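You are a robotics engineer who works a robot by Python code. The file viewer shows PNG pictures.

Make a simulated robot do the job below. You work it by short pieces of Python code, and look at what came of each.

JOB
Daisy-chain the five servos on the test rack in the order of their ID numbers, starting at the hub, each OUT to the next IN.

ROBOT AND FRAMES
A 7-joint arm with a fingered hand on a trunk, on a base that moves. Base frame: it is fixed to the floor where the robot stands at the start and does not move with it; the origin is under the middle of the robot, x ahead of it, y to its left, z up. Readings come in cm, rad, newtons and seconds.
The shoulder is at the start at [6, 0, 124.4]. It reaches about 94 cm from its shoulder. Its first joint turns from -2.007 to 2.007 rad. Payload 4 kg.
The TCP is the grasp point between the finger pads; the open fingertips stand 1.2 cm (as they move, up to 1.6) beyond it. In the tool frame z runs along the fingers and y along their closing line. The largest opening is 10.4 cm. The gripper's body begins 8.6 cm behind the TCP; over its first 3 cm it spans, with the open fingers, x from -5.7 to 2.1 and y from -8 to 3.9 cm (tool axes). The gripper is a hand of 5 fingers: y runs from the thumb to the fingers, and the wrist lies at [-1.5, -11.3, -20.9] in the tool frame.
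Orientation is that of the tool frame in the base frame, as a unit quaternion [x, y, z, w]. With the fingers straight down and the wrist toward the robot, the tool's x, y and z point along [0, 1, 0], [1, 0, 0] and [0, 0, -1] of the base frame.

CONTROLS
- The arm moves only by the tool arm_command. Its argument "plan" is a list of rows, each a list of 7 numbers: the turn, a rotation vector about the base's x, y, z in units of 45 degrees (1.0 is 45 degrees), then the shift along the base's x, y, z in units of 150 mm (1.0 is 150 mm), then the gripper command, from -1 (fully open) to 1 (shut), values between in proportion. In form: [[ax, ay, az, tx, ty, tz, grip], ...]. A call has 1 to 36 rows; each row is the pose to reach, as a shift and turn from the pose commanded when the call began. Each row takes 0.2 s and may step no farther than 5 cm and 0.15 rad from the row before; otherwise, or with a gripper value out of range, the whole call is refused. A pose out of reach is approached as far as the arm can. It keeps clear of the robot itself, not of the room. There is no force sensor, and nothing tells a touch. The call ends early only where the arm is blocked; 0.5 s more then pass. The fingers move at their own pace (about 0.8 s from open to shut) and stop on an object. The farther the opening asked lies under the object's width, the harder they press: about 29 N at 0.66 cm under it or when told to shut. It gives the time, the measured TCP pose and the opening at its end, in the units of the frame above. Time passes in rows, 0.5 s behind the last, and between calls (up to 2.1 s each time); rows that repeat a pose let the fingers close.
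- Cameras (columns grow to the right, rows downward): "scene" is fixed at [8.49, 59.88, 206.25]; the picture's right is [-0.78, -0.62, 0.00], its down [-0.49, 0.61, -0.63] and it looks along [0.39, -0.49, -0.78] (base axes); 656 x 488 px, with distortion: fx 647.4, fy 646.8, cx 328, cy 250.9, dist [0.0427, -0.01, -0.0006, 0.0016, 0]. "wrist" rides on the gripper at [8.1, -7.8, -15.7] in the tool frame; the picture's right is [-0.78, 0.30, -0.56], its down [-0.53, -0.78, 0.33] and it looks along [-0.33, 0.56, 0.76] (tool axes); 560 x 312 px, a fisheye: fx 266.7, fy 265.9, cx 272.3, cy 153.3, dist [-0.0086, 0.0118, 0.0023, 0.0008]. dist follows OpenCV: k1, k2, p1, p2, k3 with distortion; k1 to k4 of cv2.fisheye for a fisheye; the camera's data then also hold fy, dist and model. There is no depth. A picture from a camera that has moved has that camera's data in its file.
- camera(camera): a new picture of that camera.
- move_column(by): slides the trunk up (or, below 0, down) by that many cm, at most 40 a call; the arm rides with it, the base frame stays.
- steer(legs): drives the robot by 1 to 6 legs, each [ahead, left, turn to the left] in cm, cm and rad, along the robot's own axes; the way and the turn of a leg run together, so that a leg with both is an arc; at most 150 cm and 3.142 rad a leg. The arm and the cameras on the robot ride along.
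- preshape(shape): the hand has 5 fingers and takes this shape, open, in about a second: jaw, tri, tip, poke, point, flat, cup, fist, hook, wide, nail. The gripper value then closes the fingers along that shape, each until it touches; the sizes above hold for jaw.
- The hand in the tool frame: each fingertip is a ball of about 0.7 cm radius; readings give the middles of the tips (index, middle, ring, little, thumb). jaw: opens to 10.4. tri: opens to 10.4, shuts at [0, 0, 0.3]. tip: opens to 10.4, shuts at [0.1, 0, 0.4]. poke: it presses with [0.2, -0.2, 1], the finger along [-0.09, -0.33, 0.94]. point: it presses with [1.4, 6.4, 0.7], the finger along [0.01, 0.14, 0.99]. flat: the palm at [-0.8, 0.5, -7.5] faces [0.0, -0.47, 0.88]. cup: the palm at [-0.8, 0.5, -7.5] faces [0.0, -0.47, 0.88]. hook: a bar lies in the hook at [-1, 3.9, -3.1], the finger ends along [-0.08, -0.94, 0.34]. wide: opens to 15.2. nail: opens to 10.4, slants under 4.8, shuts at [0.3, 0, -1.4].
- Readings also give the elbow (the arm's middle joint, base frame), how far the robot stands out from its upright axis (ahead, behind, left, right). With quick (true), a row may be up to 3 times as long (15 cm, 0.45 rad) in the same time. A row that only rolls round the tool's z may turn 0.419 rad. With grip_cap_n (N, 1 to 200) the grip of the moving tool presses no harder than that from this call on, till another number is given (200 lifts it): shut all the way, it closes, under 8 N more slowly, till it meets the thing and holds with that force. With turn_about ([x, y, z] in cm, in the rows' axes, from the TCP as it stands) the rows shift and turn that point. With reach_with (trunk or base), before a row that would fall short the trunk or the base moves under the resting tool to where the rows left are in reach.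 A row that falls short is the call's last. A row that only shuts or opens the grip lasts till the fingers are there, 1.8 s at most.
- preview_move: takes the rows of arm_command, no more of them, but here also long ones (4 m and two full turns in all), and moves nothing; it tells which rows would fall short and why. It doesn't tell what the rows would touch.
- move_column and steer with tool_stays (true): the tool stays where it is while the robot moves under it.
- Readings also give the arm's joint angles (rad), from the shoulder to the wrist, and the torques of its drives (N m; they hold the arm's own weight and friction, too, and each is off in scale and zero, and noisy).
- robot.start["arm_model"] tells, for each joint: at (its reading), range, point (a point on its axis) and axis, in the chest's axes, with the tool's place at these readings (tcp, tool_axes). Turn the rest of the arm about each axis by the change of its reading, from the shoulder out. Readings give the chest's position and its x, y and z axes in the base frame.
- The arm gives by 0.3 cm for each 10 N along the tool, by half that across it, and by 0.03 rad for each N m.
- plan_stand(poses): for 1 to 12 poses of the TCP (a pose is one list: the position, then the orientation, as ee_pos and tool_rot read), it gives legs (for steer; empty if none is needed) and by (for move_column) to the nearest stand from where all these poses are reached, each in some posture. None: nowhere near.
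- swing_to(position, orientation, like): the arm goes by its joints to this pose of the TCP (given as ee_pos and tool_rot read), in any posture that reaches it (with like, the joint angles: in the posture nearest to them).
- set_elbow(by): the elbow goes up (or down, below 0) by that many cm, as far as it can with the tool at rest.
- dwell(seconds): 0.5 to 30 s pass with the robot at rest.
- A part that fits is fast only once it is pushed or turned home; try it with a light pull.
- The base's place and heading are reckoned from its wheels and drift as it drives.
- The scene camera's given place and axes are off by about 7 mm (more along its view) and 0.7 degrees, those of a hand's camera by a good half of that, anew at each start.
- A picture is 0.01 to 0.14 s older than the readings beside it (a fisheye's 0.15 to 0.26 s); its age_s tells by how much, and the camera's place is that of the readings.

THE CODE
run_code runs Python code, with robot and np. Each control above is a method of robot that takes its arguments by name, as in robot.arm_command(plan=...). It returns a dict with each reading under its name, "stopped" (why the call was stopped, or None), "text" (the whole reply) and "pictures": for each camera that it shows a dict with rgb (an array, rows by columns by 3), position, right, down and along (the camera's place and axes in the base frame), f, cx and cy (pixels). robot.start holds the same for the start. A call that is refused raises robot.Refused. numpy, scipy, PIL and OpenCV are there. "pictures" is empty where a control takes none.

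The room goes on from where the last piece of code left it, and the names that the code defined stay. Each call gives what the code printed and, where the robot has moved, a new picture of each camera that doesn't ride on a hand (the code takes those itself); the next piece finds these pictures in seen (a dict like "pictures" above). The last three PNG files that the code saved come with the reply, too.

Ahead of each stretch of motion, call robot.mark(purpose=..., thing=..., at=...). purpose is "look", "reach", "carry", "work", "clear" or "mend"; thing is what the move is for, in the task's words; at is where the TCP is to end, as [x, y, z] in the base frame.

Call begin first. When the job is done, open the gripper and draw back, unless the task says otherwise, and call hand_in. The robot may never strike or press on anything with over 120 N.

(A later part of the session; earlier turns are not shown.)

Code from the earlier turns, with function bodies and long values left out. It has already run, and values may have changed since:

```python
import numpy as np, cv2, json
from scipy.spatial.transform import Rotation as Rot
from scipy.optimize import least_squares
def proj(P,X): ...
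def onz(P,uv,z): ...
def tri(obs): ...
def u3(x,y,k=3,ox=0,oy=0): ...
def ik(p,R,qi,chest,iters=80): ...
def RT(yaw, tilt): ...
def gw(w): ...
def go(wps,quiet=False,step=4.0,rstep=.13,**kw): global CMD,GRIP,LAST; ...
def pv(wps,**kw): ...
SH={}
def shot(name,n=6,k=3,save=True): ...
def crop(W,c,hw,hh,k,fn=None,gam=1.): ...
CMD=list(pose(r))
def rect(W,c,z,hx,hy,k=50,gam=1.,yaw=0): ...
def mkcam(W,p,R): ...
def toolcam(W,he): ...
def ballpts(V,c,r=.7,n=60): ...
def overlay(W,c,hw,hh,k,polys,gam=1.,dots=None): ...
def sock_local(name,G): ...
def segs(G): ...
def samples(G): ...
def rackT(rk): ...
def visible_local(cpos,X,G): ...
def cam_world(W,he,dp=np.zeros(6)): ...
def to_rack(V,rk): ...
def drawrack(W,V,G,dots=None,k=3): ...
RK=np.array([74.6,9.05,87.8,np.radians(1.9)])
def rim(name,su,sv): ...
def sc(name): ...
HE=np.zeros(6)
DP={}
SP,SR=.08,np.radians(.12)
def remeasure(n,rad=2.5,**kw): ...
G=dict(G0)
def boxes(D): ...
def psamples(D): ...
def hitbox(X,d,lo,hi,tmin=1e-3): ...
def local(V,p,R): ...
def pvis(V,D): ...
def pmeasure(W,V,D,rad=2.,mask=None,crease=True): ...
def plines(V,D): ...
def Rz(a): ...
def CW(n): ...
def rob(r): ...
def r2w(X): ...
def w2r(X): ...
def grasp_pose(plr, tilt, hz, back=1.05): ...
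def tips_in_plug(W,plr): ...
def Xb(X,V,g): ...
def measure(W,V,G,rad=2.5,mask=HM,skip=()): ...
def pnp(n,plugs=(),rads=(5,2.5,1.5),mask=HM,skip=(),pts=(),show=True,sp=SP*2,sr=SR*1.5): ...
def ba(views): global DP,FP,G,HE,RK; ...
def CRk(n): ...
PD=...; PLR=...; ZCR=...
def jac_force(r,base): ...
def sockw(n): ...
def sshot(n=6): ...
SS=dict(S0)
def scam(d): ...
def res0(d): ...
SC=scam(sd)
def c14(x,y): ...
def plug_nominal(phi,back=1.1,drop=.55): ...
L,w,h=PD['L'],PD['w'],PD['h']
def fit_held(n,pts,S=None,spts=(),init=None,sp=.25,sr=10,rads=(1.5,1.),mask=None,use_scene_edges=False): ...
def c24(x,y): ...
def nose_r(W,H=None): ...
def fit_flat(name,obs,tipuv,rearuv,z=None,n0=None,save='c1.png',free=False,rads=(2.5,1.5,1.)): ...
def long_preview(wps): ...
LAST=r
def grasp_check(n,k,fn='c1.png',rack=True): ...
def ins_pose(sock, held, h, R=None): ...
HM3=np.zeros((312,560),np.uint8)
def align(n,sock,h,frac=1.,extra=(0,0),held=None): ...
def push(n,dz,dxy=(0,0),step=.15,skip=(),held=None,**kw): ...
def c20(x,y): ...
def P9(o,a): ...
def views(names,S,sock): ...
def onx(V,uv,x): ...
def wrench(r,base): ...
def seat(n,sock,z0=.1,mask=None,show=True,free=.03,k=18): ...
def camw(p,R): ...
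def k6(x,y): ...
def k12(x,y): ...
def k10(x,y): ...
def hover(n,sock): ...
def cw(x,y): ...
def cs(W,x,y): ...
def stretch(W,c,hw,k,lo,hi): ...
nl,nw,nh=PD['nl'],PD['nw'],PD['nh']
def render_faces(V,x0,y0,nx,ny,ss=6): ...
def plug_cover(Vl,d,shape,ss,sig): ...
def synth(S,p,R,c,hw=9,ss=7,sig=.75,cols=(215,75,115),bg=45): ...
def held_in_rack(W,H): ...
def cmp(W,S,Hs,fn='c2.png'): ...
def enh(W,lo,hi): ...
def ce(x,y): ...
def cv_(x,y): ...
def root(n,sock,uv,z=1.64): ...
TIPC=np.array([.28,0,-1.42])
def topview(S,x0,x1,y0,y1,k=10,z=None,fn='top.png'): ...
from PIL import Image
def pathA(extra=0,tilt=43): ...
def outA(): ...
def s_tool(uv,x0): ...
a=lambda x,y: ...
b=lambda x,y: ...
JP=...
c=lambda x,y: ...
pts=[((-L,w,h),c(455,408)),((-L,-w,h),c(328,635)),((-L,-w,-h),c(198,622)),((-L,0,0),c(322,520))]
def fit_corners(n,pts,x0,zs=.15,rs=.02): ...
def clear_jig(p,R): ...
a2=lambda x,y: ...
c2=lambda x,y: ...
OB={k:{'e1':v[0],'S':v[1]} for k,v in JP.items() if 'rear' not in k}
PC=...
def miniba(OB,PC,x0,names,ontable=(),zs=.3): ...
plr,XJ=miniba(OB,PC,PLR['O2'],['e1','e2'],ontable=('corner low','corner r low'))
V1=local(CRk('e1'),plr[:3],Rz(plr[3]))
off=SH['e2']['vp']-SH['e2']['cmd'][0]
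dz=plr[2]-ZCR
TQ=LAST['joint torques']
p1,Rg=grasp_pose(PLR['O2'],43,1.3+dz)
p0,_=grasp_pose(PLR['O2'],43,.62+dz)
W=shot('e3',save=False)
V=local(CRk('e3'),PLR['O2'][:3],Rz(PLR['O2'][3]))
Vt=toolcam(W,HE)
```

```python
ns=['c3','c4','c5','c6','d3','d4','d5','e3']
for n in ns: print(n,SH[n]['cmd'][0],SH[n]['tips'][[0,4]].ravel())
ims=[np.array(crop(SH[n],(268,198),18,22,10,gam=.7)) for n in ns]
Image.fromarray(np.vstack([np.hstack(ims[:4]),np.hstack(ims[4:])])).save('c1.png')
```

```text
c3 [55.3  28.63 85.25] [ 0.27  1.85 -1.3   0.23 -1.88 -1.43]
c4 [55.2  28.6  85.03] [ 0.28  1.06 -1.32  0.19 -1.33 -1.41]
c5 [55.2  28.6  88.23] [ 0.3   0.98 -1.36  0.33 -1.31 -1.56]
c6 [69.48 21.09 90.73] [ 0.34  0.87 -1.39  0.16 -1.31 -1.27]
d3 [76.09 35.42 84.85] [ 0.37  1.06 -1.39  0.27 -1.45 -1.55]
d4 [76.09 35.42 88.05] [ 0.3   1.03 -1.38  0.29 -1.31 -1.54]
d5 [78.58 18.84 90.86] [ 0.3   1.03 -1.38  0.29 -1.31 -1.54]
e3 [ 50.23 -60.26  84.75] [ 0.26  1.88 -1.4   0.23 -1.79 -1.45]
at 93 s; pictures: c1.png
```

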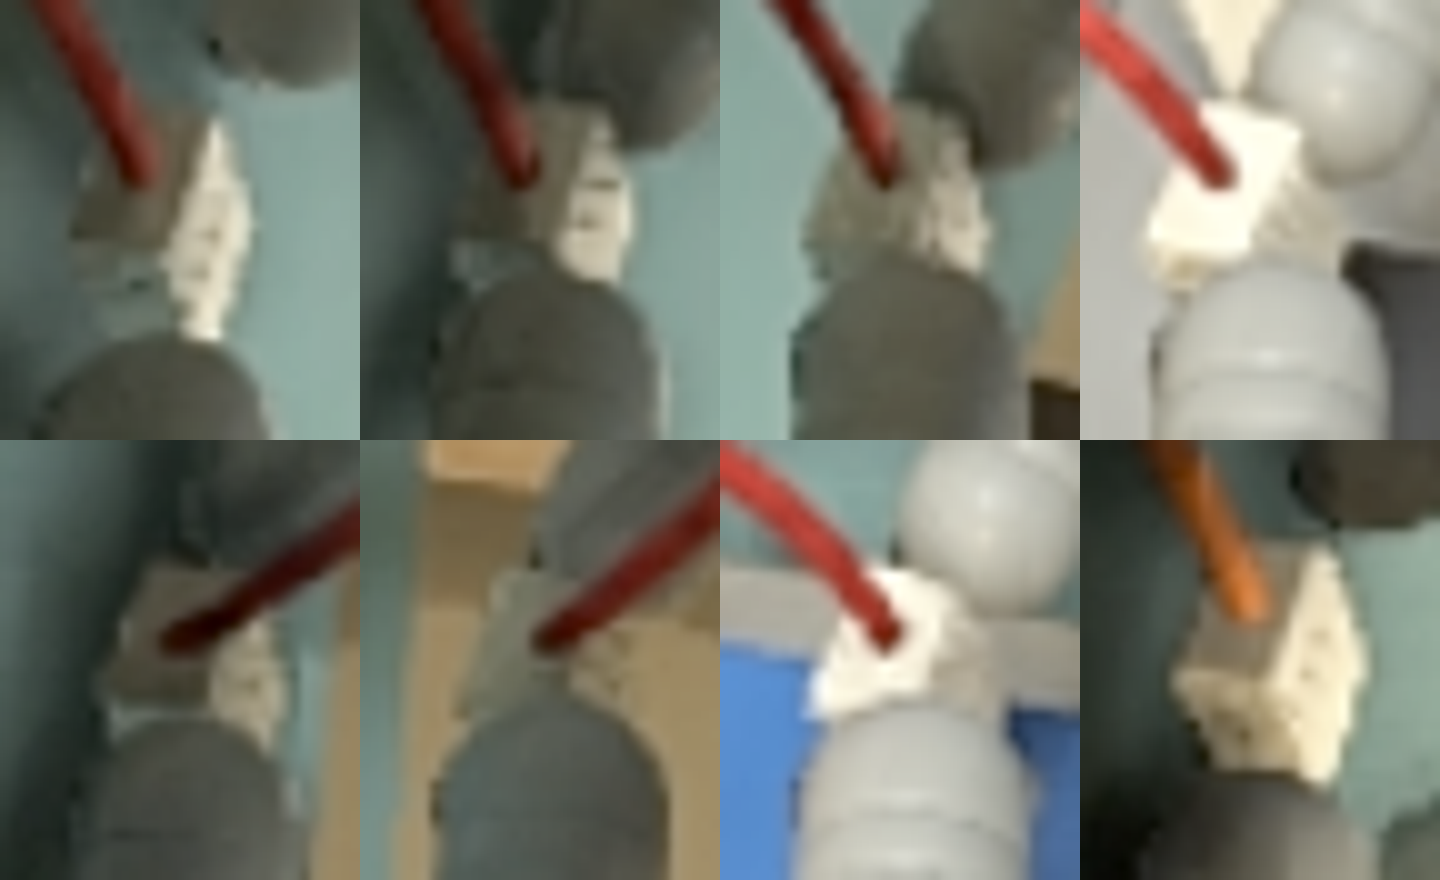

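```python
r=go([(None,None,1.)],grip_cap_n=6)
W=shot('e4',save=False)
robot.mark(purpose='carry',thing='orange lead to ID1 OUT',at=[69.6,18.3,91])
r=go([(CMD[0]+[-.3,0,3.2],None,1.,.81)])
W=shot('e5',save=False)
ims=[np.array(crop(SH[n],(268,198),18,22,14,gam=.7)) for n in['e3','e4','e5']]
Image.fromarray(np.hstack(ims)).save('c1.png')
```

```text
t 94.2 n 1 pos [ 50.33 -60.13  85.05] err [0.1  0.13 0.3 ] roterr [ 0.17 -0.32 -0.01] w 1.26 q [ 1.22  1.13 -0.01  1.48 -0.8  -0.51 -0.52] tips [0.36, 1.21, -1.31] [0.21, -1.47, -1.52] chest [17.06, -0.02, 116.39]
t 95.6 n 4 pos [ 49.88 -60.13  87.79] err [-0.05  0.13 -0.16] roterr [ 0.36 -0.05 -0.21] w 0.78 q [ 1.24  1.05  0.02  1.52 -0.85 -0.47 -0.48] tips [0.4, 0.83, -1.3] [0.3, -1.52, -1.5] chest [17.15, -0.18, 116.41]
at 96 s; pictures: scene, c1.png
```

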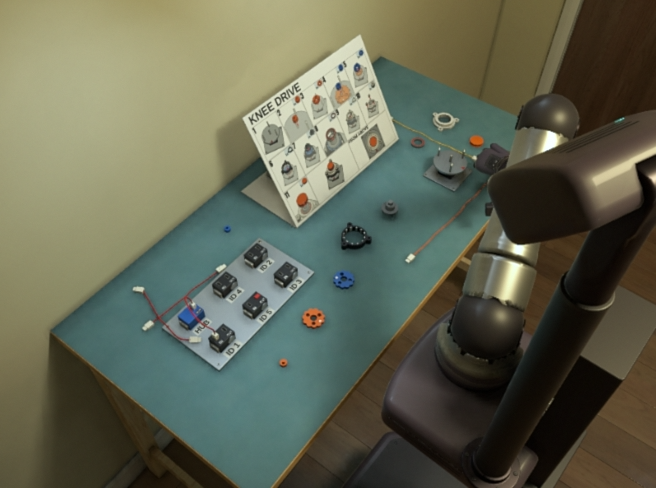

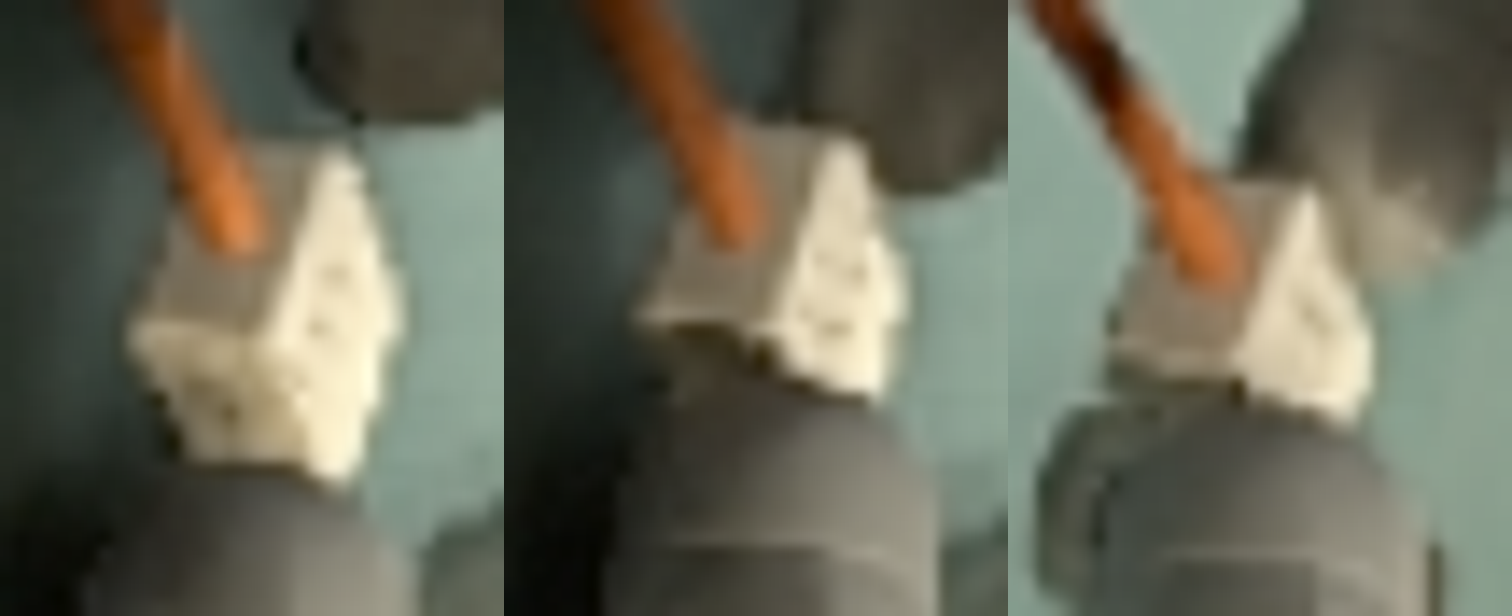

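```python
wps=[([49.4,-58,96.],RT(-3,42),1.,3.),([50,-47,108.],RT(-2,25),1.),([50.5,-34,114.],RT(0,0),1.),([50.5,-23,113.],RT(1,-20),1.,3.),([51.5,-13,107.],RT(2,-35),1.,2.5)]
pv(wps,rstep=.12)
r=go(wps,rstep=.12,grip_cap_n=8)
W=shot('e6');S=sshot();crop(S,(400,280),90,70,7,'c0.png',gam=.8)
```

```text
21 every row is in reach
fingertips at the last pose, as now bent (base frame): [[52.3, -13.4, 108.1], [51.3, -16.7, 110.7], [50.9, -18.5, 110.3], [51.0, -19.8, 110.1], [50.0, -13.6, 108.2]]
t 100.8 n 21 pos [ 51.39 -12.89 106.92] err [-0.11  0.11 -0.08] roterr [-0.03  0.18 -0.16] w 0.8 q [ 0.99  0.27  0.    2.18 -2.13 -1.1   1.66] tips [0.42, 0.69, -1.46] [0.17, -1.54, -1.49] chest [17.09, 0.01, 116.51]
c0.png origin 310 210 k 7
at 101 s; pictures: scene, w_e6.png, c0.png
```

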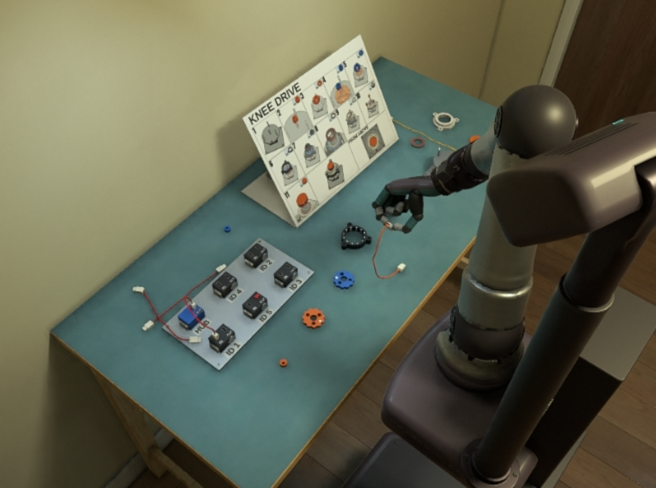

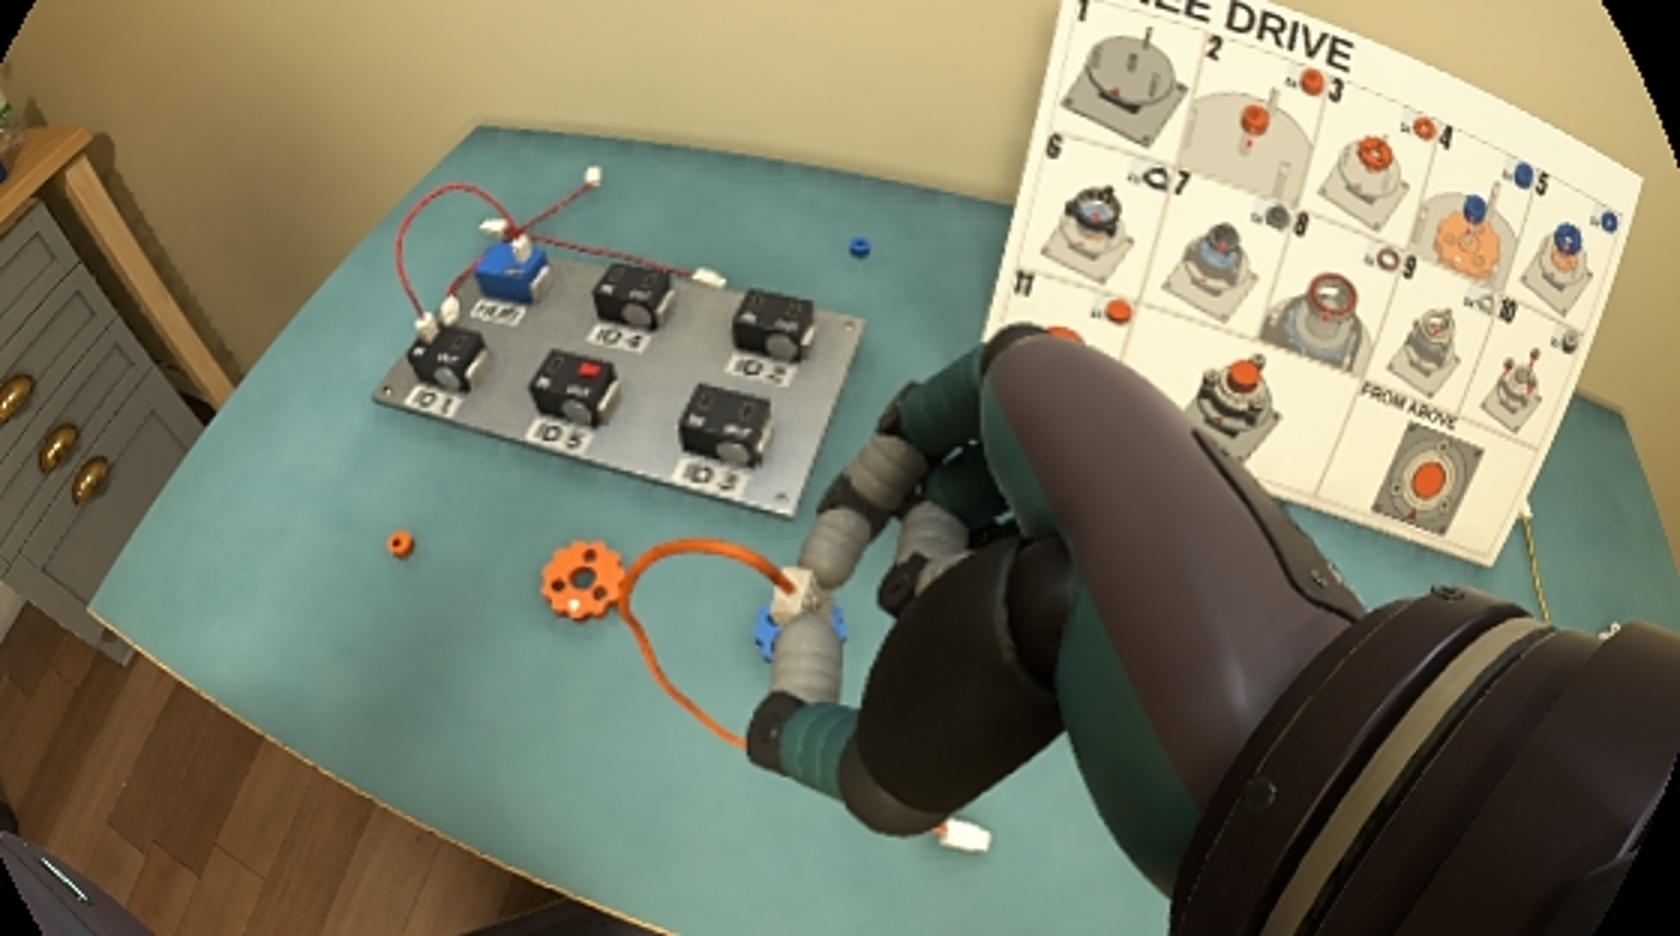

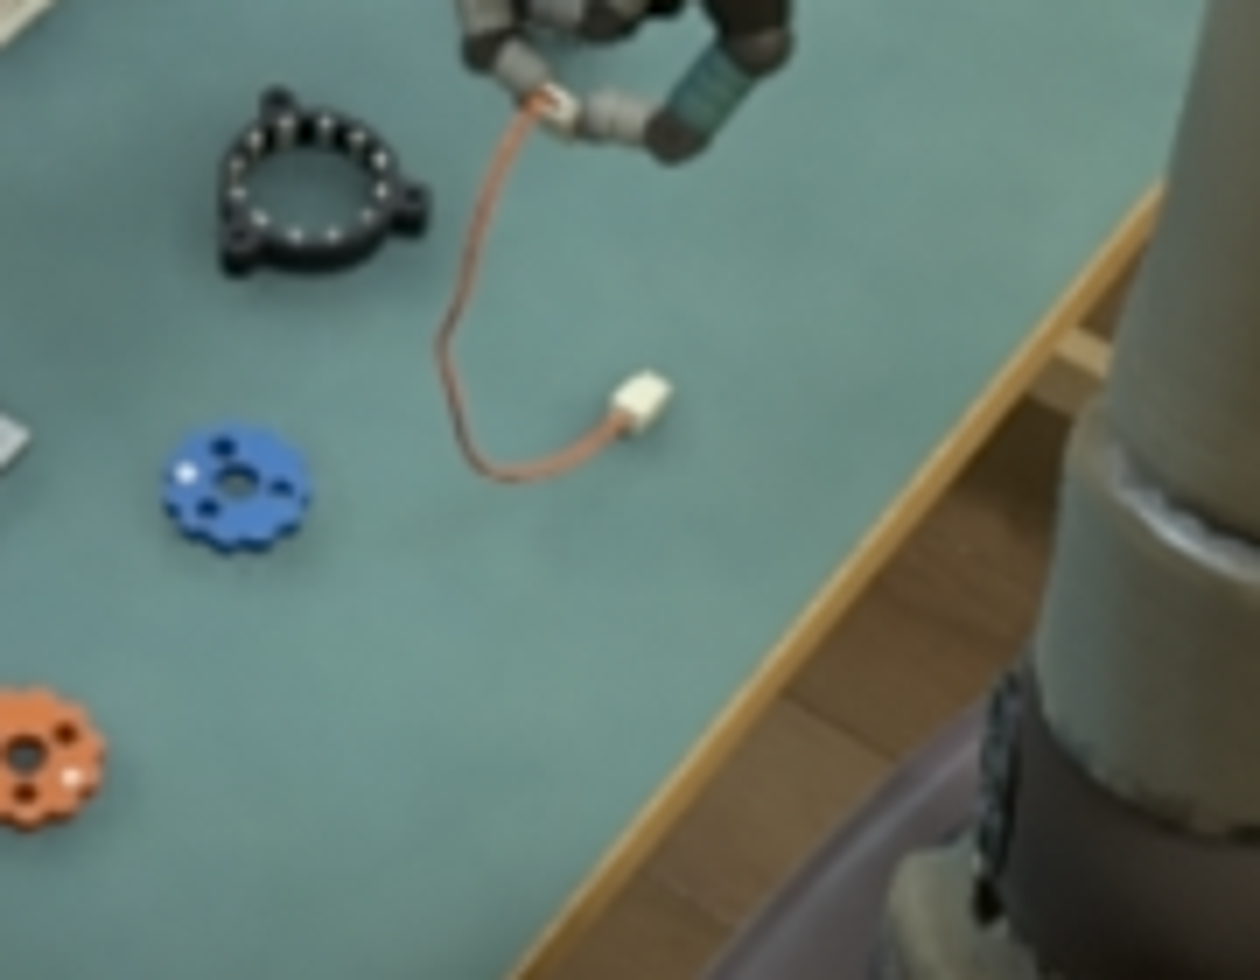

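```python
pnp('e6',mask=HM3,show=False,rads=(6,3,1.5))
W=SH['e6'];im1=np.array(crop(W,(267,197),16,16,24,gam=1.1));c=proj(SC,w2r(W['vp']+W['vR']@TIPC))[0];im2=np.array(crop(S,c,12,12,32,gam=.8));W['so']=np.round(c-12).astype(int);W['S']=S
Image.fromarray(np.hstack([im1,im2])).save('c1.png')
print('tail',r2w(onz(SC,u3(658,382,7,310,210),ZCR)[0]),r2w(onz(SC,u3(625,417,7,310,210),ZCR)[0]))
for n in['c6','d5']:
    p,R=SH[n]['held'];print(n,p,R[:,0],R[:,1])
print(plug_nominal(43,1.15,.37))
```

```text
e6 edges 197 med 0.12 dp [ 0.02 -0.05  0.03] [ 0.01 -0.1  -0.01] TCP [ 51.41 -12.94 106.95] minus cmd [-0.09  0.06 -0.05] [-0.02  0.09 -0.17]
tail [ 51.62 -22.43  85.4 ] [ 51.61 -20.54  85.4 ]
c6 [-0.35 -0.08 -0.25] [-0.76  0.01  0.65] [-0.01  1.   -0.03]
d5 [-0.59 -0.19  0.04] [-0.72 -0.11  0.69] [-0.08  0.99  0.07]
(array([-0.31,  0.  , -0.37]), array([[-0.73,  0.  , -0.68],
       [ 0.  ,  1.  ,  0.  ],
       [ 0.68,  0.  , -0.73]]))
at 101 s; pictures: c1.png
```

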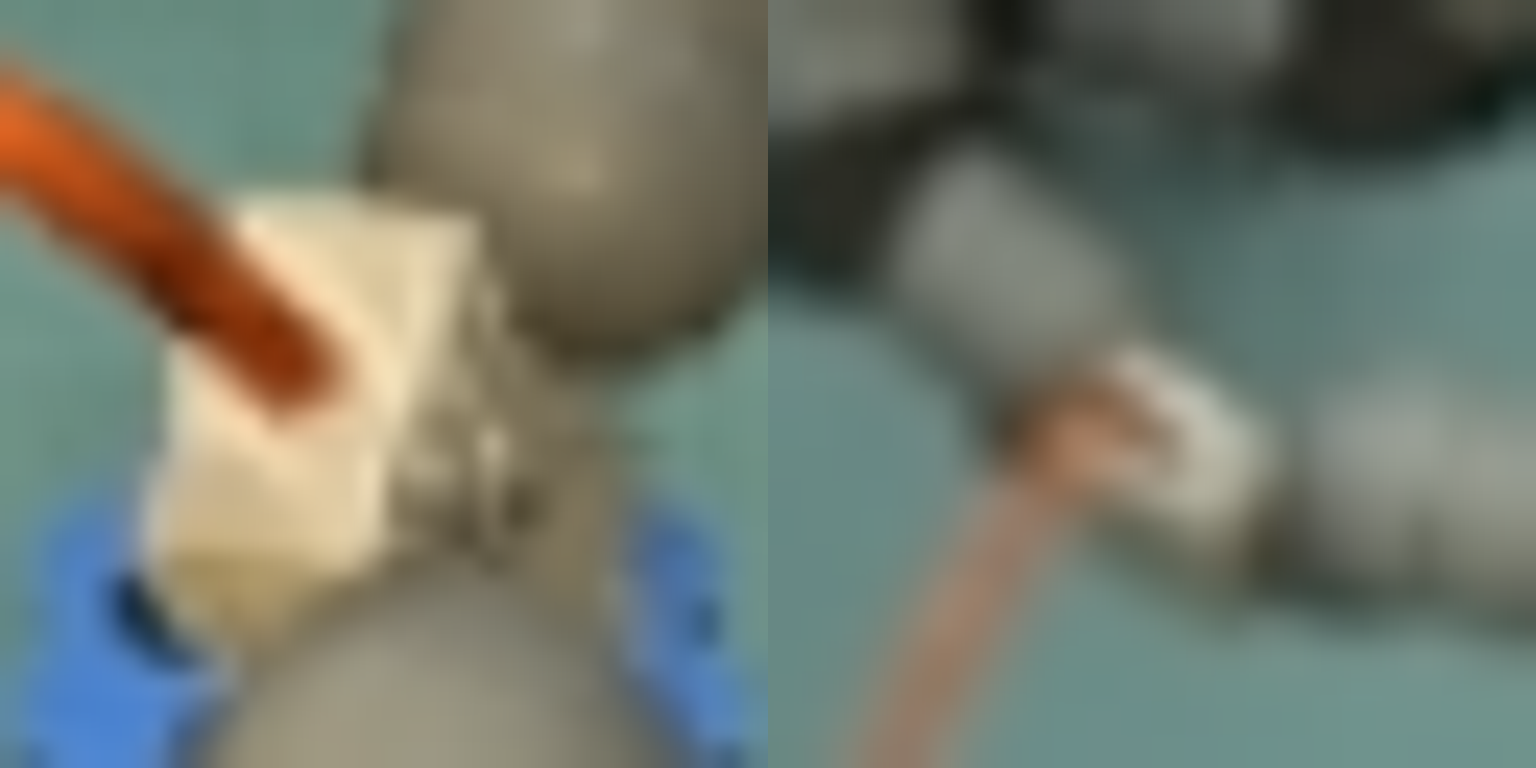

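```python
H0=plug_nominal(43,1.15,.37);H0=(H0[0]+[0,-.35,0],H0[1])
pts=[((-L,w,h),cw(485,212),.4),((-L,-w,h),cw(378,572),.4),((-L,-w,-h),cw(138,545),.4),((-L,w,-h),cw(235,192),.7),((-L,0,0),cw(305,385),.5)]
He=fit_held('e6',pts,S,[((-L,0,0),cs(W,1165,445),.7)],init=H0,rads=(),sr=8)
print(He)
```

```text
shift [ 0.01 -0.09 -0.09] rot(roll,pitch,yaw) [-4.49  0.99 -2.95] sd [0.1  0.11 0.14] [1.54 3.97 2.61]
in rack: shoulder [-24.31 -21.43  18.34] nose tip [-24.35 -21.57  17.63] axis [-0.05 -0.19 -0.98] width dir [ 1.    0.06 -0.07]
(array([-0.26, -0.44, -0.29]), array([[-0.72,  0.02, -0.69],
       [-0.05,  1.  ,  0.08],
       [ 0.69,  0.09, -0.72]]))
at 101 s; pictures: c1.png
```

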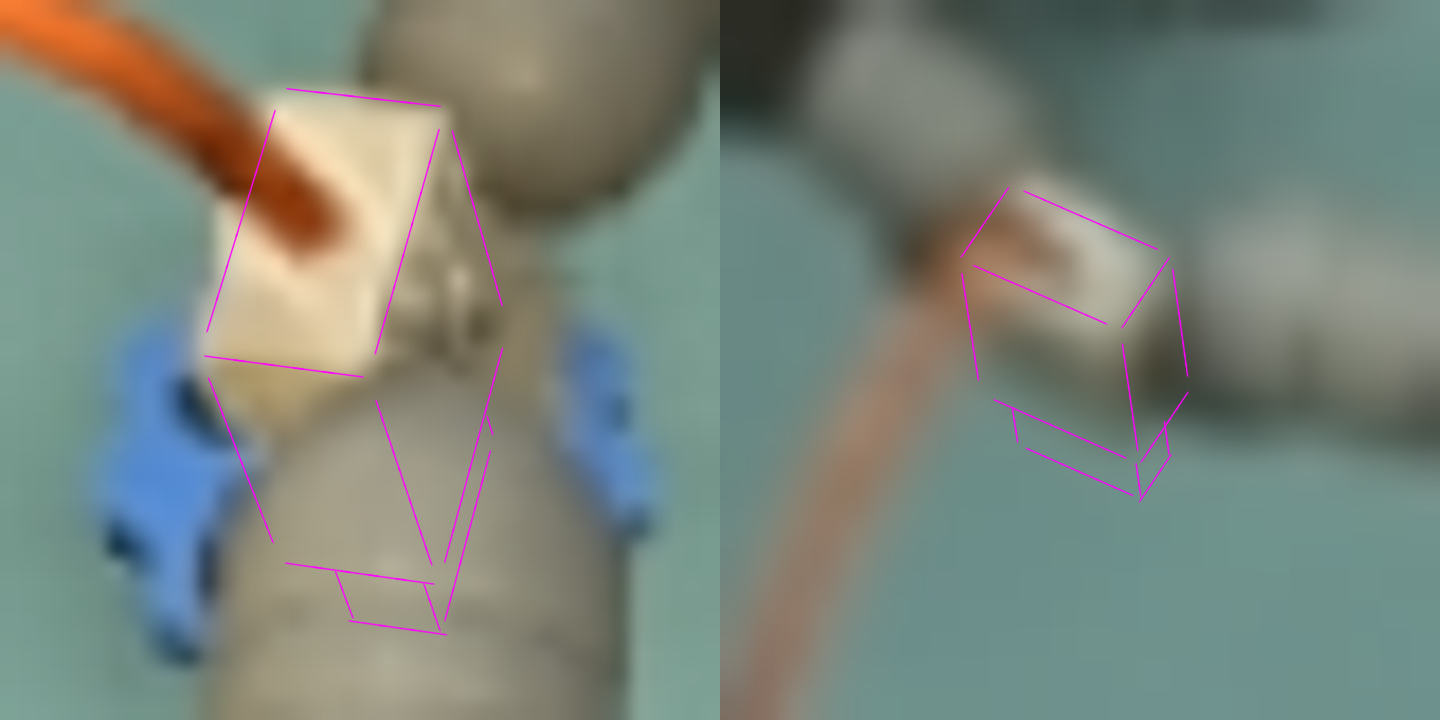

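```python
pi_,Ri=ins_pose('1O',He,1.4);print(pi_,Rot.from_matrix(Ri@RT(2.2,-46).T).as_rotvec(degrees=True))
wps=[([56.5,-1,104.],RT(2,-42),1.),([58,16,100.],Ri,1.),([61,20.5,97.5],Ri,1.,3.),([66.5,19,95],Ri,1.,3.),(pi_+[0,-.2,1.6],Ri,1.,2.),(pi_+[0,0,.15],Ri,1.,.8)]
pv(wps,rstep=.12)
q=np.array(LAST['joint angles']);ch=np.array(LAST['chest position'])
for wp in wps:
    q,e,er=ik(np.array(wp[0]),wp[1],q,ch);print(q.round(2),round(e,2),round(er,3))
```

```text
[70.06 18.4  90.84] [ 0.12 -2.99 -4.47]
19 every row is in reach
fingertips at the last pose, as now bent (base frame): [[70.6, 17.7, 92.1], [69.4, 13.9, 94.0], [69.0, 12.3, 93.3], [69.0, 11.0, 92.8], [68.4, 17.5, 91.9]]
[ 0.53  0.34 -0.11  2.31 -1.74 -0.97  1.58] 0.0 0.0
[ 0.37  0.53  0.4   2.48 -0.7  -0.77  0.94] 0.0 0.0
[ 0.32  0.71  0.53  2.36 -0.43 -0.73  0.71] 0.0 0.0
[ 0.41  0.87  0.57  2.19 -0.53 -0.63  0.68] 0.0 0.0
[ 0.45  0.99  0.59  2.05 -0.59 -0.57  0.66] 0.0 0.0
[ 0.45  1.04  0.59  2.04 -0.58 -0.58  0.61] 0.0 0.0
at 101 s; pictures: scene
```

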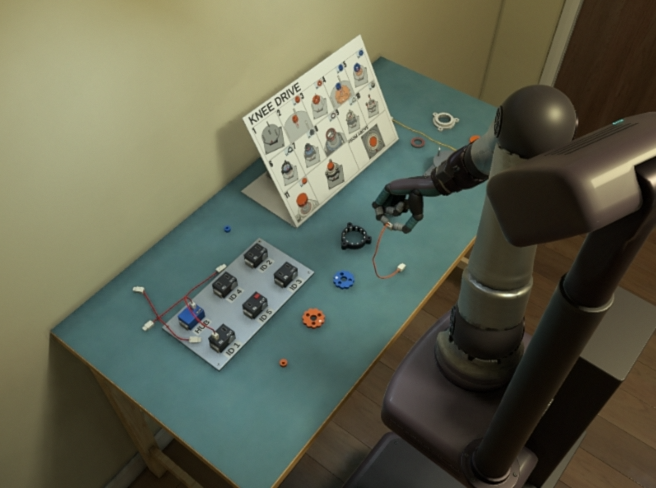

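```python
r=go(wps,rstep=.12,grip_cap_n=8)
W,S=hover('e7','1O');crop(S,(290,330),110,70,6,'c0.png',gam=.8)
```

```text
t 105.2 n 19 pos [69.94 18.45 90.82] err [-0.12  0.05 -0.17] roterr [-0.26  0.24  0.03] w 0.78 q [ 0.26  0.95  0.38  2.04 -0.65 -0.69  0.84] tips [0.42, 0.69, -1.46] [0.17, -1.54, -1.49] chest [17.27, 0.06, 116.42]
e7 edges 94 med 0.1 dp [ 0.1   0.04 -0.04] [ 0.12  0.01 -0.12] TCP [70.04 18.49 90.78] minus cmd [-0.02  0.09 -0.21] [-0.14  0.25 -0.08]
wrist origin 251,181 k24; scene origin [210 312] k32 at x offset 768
c0.png origin 180 260 k 6
at 105 s; pictures: scene, w_e7.png, c1.png, c0.png
```

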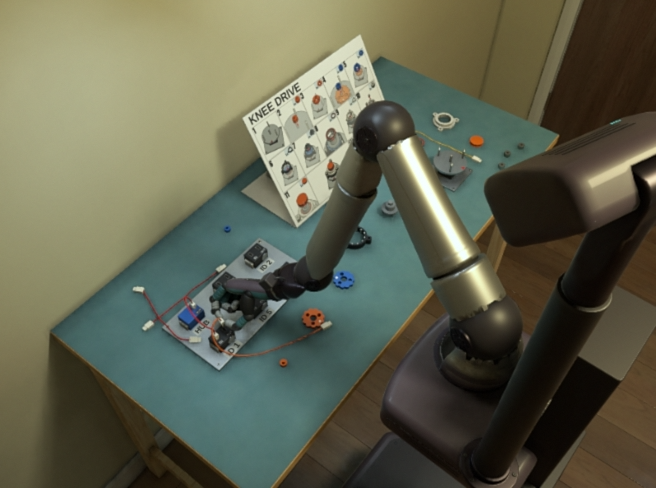

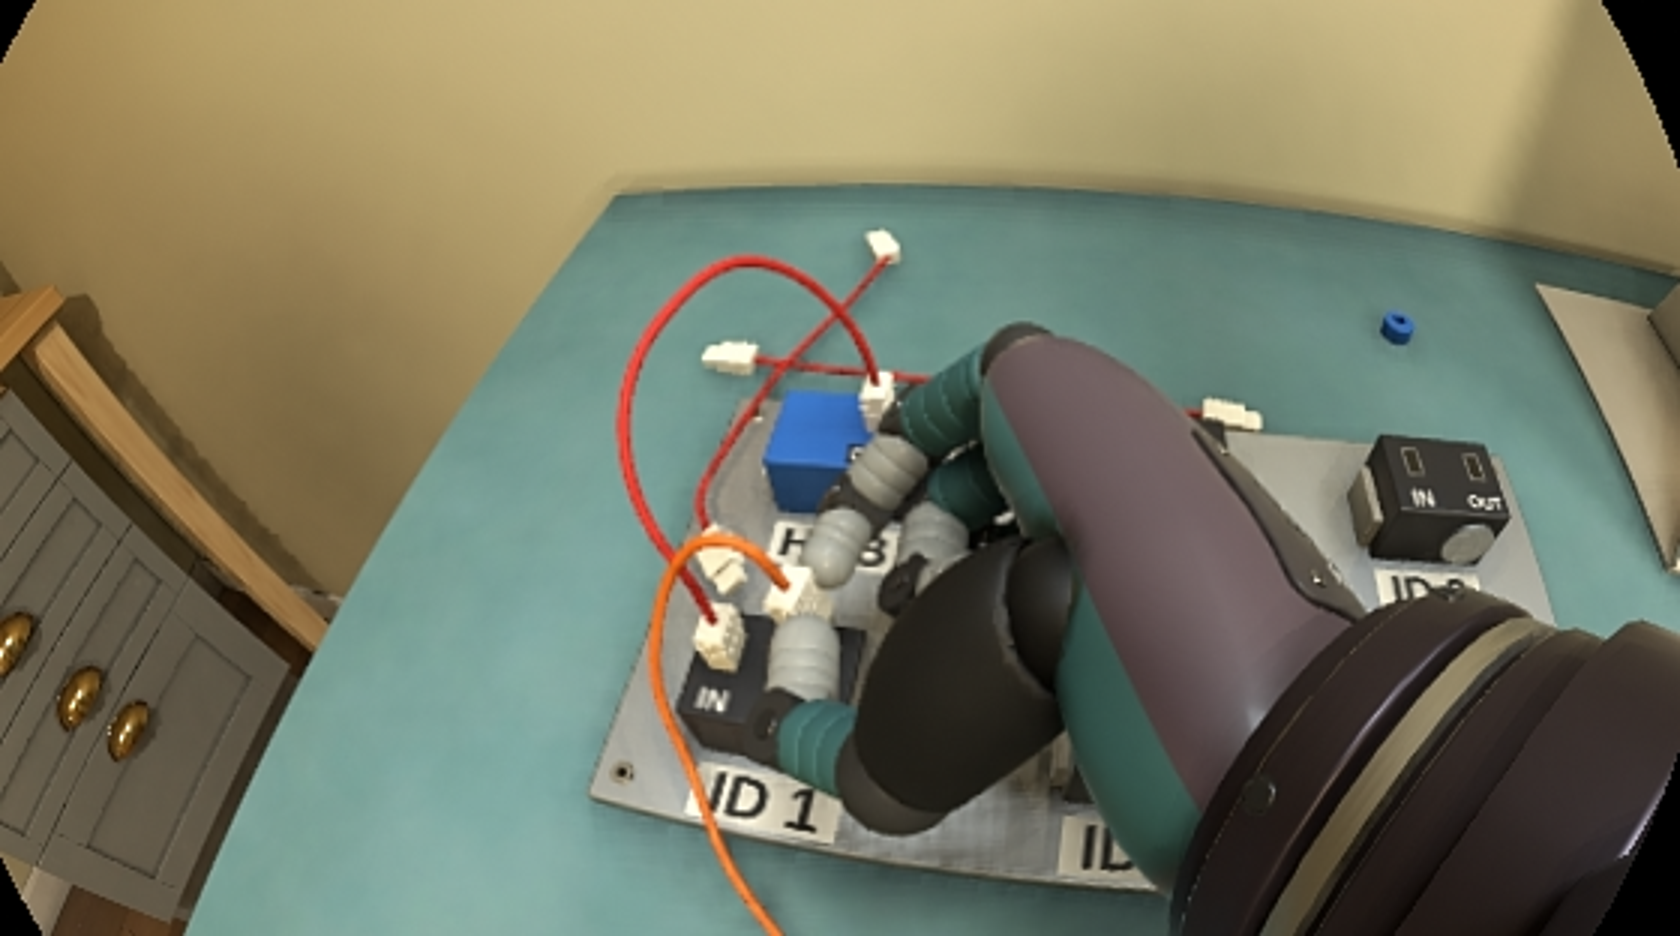

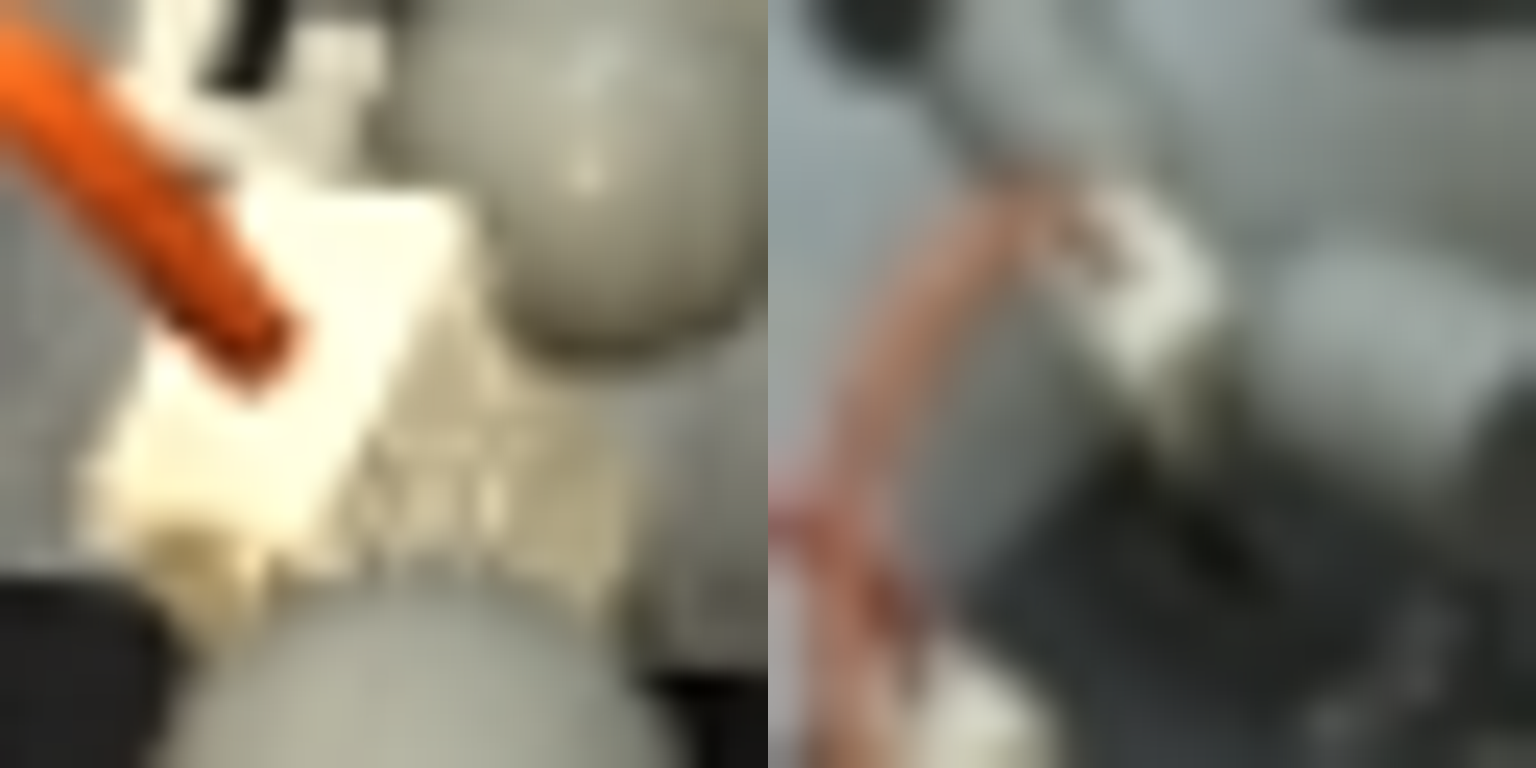

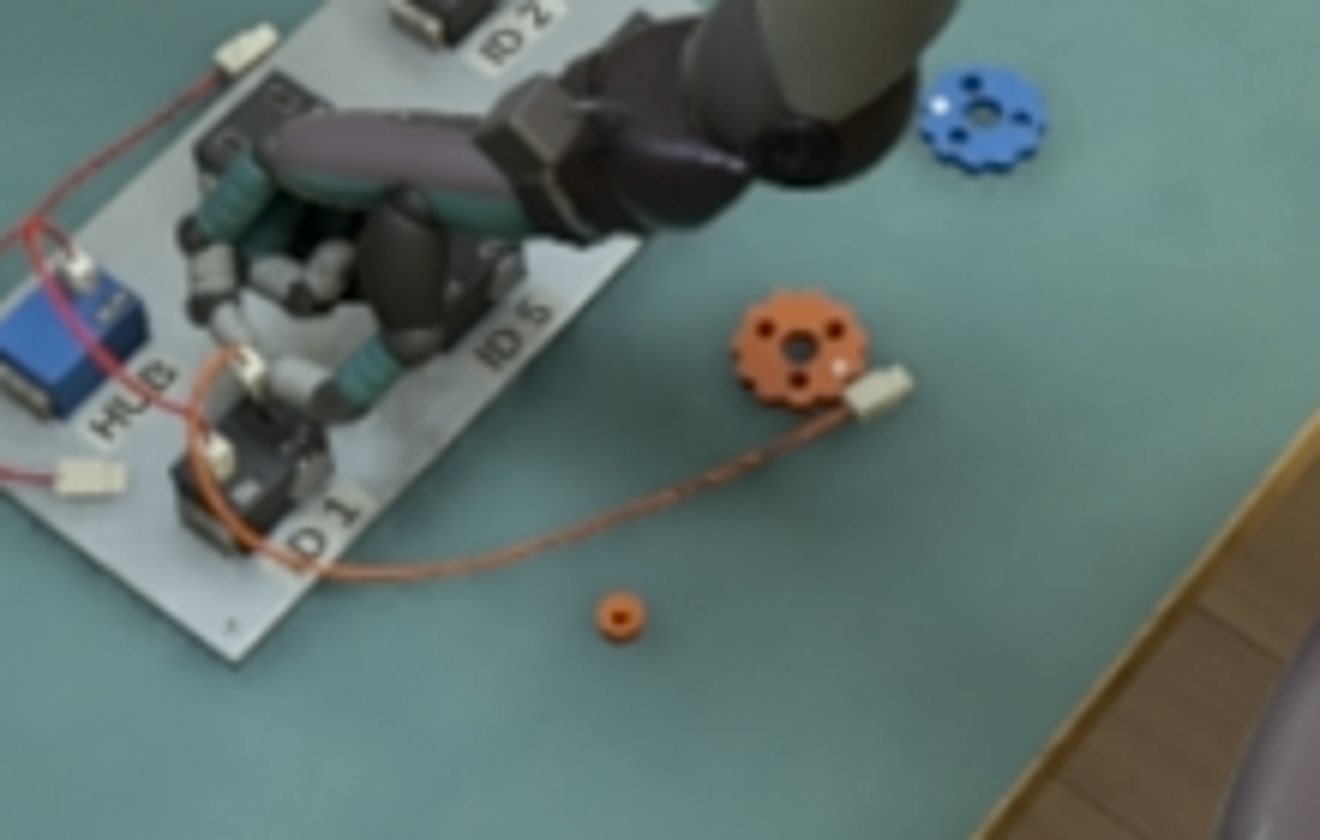

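```python
a_=np.array(crop(S,(321,322),22,22,16,gam=.8));b_=np.array(crop(SS,(321,322),22,22,16,gam=.8));Image.fromarray(np.hstack([a_,b_])).save('c0.png')
print('tail nose',r2w(onz(SC,u3(908,375,6,180,260),ZCR)[0]),'rear',r2w(onz(SC,u3(850,407,6,180,260),ZCR)[0]))
topview(S,40,86,-14,36,k=18)
```

```text
tail nose [54.59  0.69 85.4 ] rear [55.34  3.08 85.4 ]
at 105 s; pictures: c0.png, top.png
```

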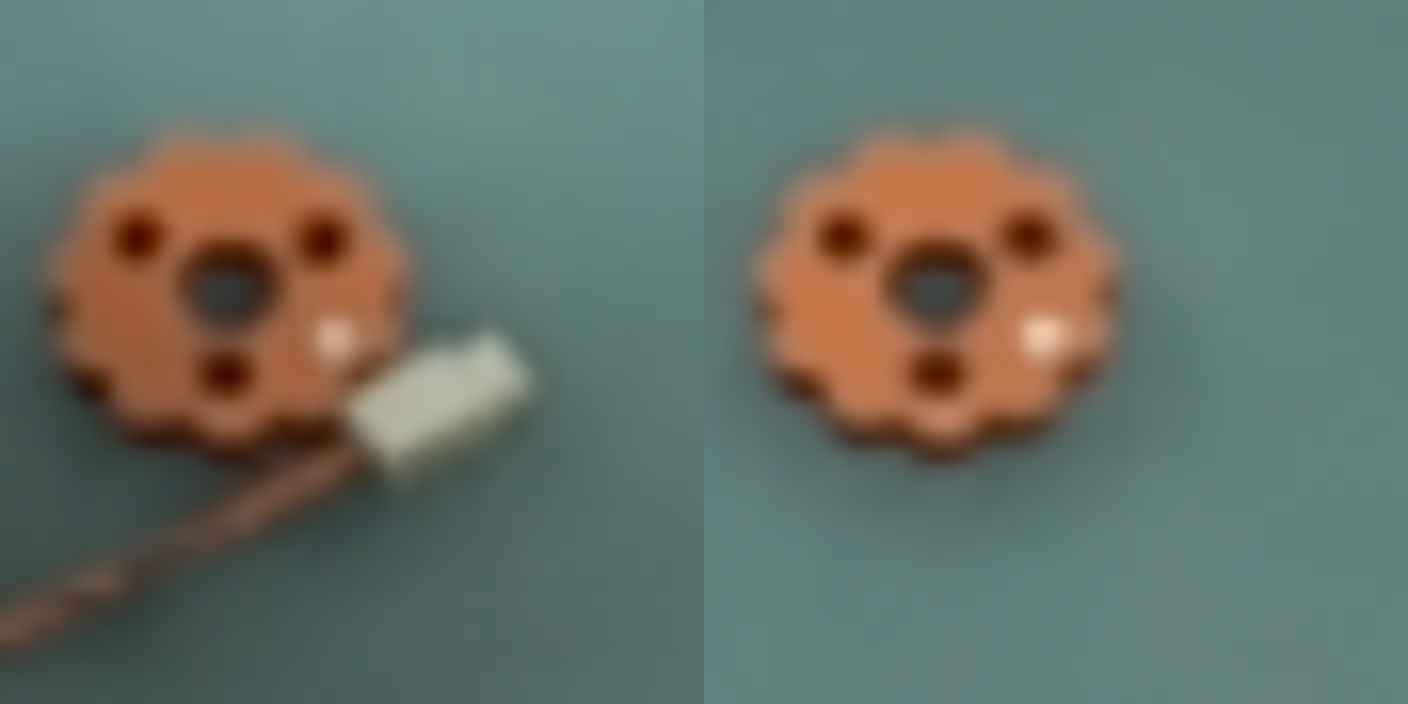

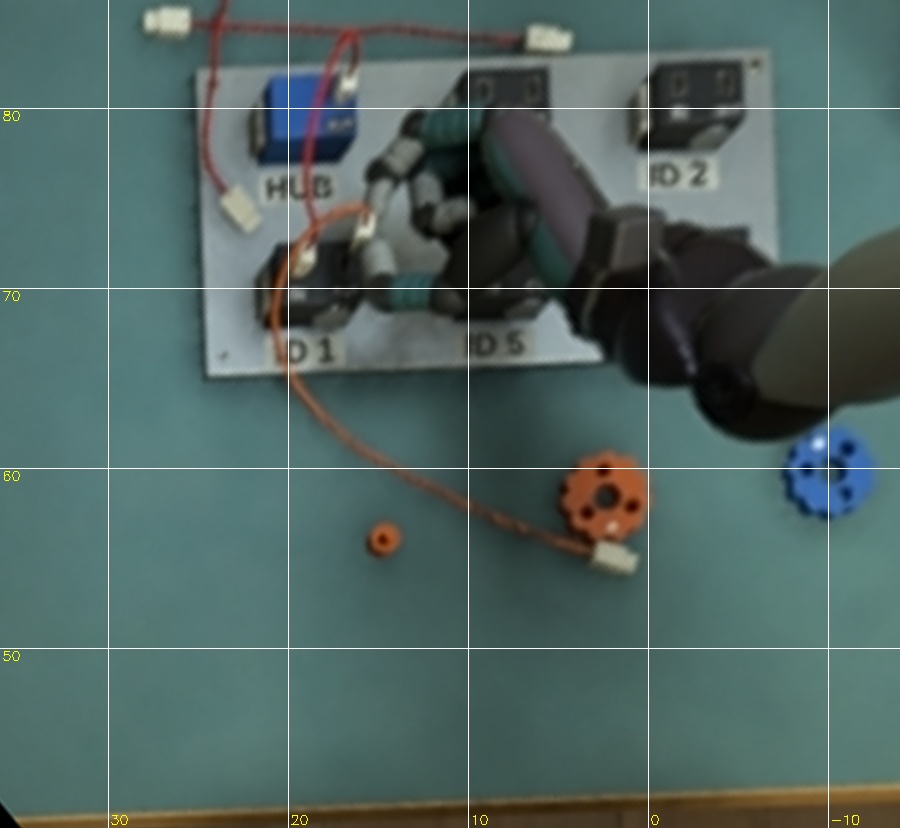

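```python
W=SH['e7']
im1=np.array(crop(W,(267,197),16,16,24,gam=3.));im2=np.array(crop(SH['e6'],(267,197),16,16,24,gam=1.2));Image.fromarray(np.hstack([im1,im2])).save('c0.png')
pts=[((-L,w,h),cw(472,203),.4),((-L,-w,h),cw(318,545),.5),((-L,-w,-h),cw(75,492),.5),((-L,0,0),cw(262,352),.5)]
He=fit_held('e7',pts,S,[((-L,0,0),cs(W,1130,275),.6)],init=He,rads=(),sr=8,sp=.15)
print(sock_local('1O',G))
```

```text
shift [-0.07 -0.03 -0.09] rot(roll,pitch,yaw) [ 7.19 -0.59 -2.38] sd [0.1  0.09 0.11] [1.98 3.77 2.86]
in rack: shoulder [-4.54  9.38  2.15] nose tip [-4.57  9.37  1.42] axis [-0.05 -0.01 -1.  ] width dir [ 0.99 -0.13 -0.04]
[-4.5  9.2  0. ]
at 105 s; pictures: c0.png, c1.png
```

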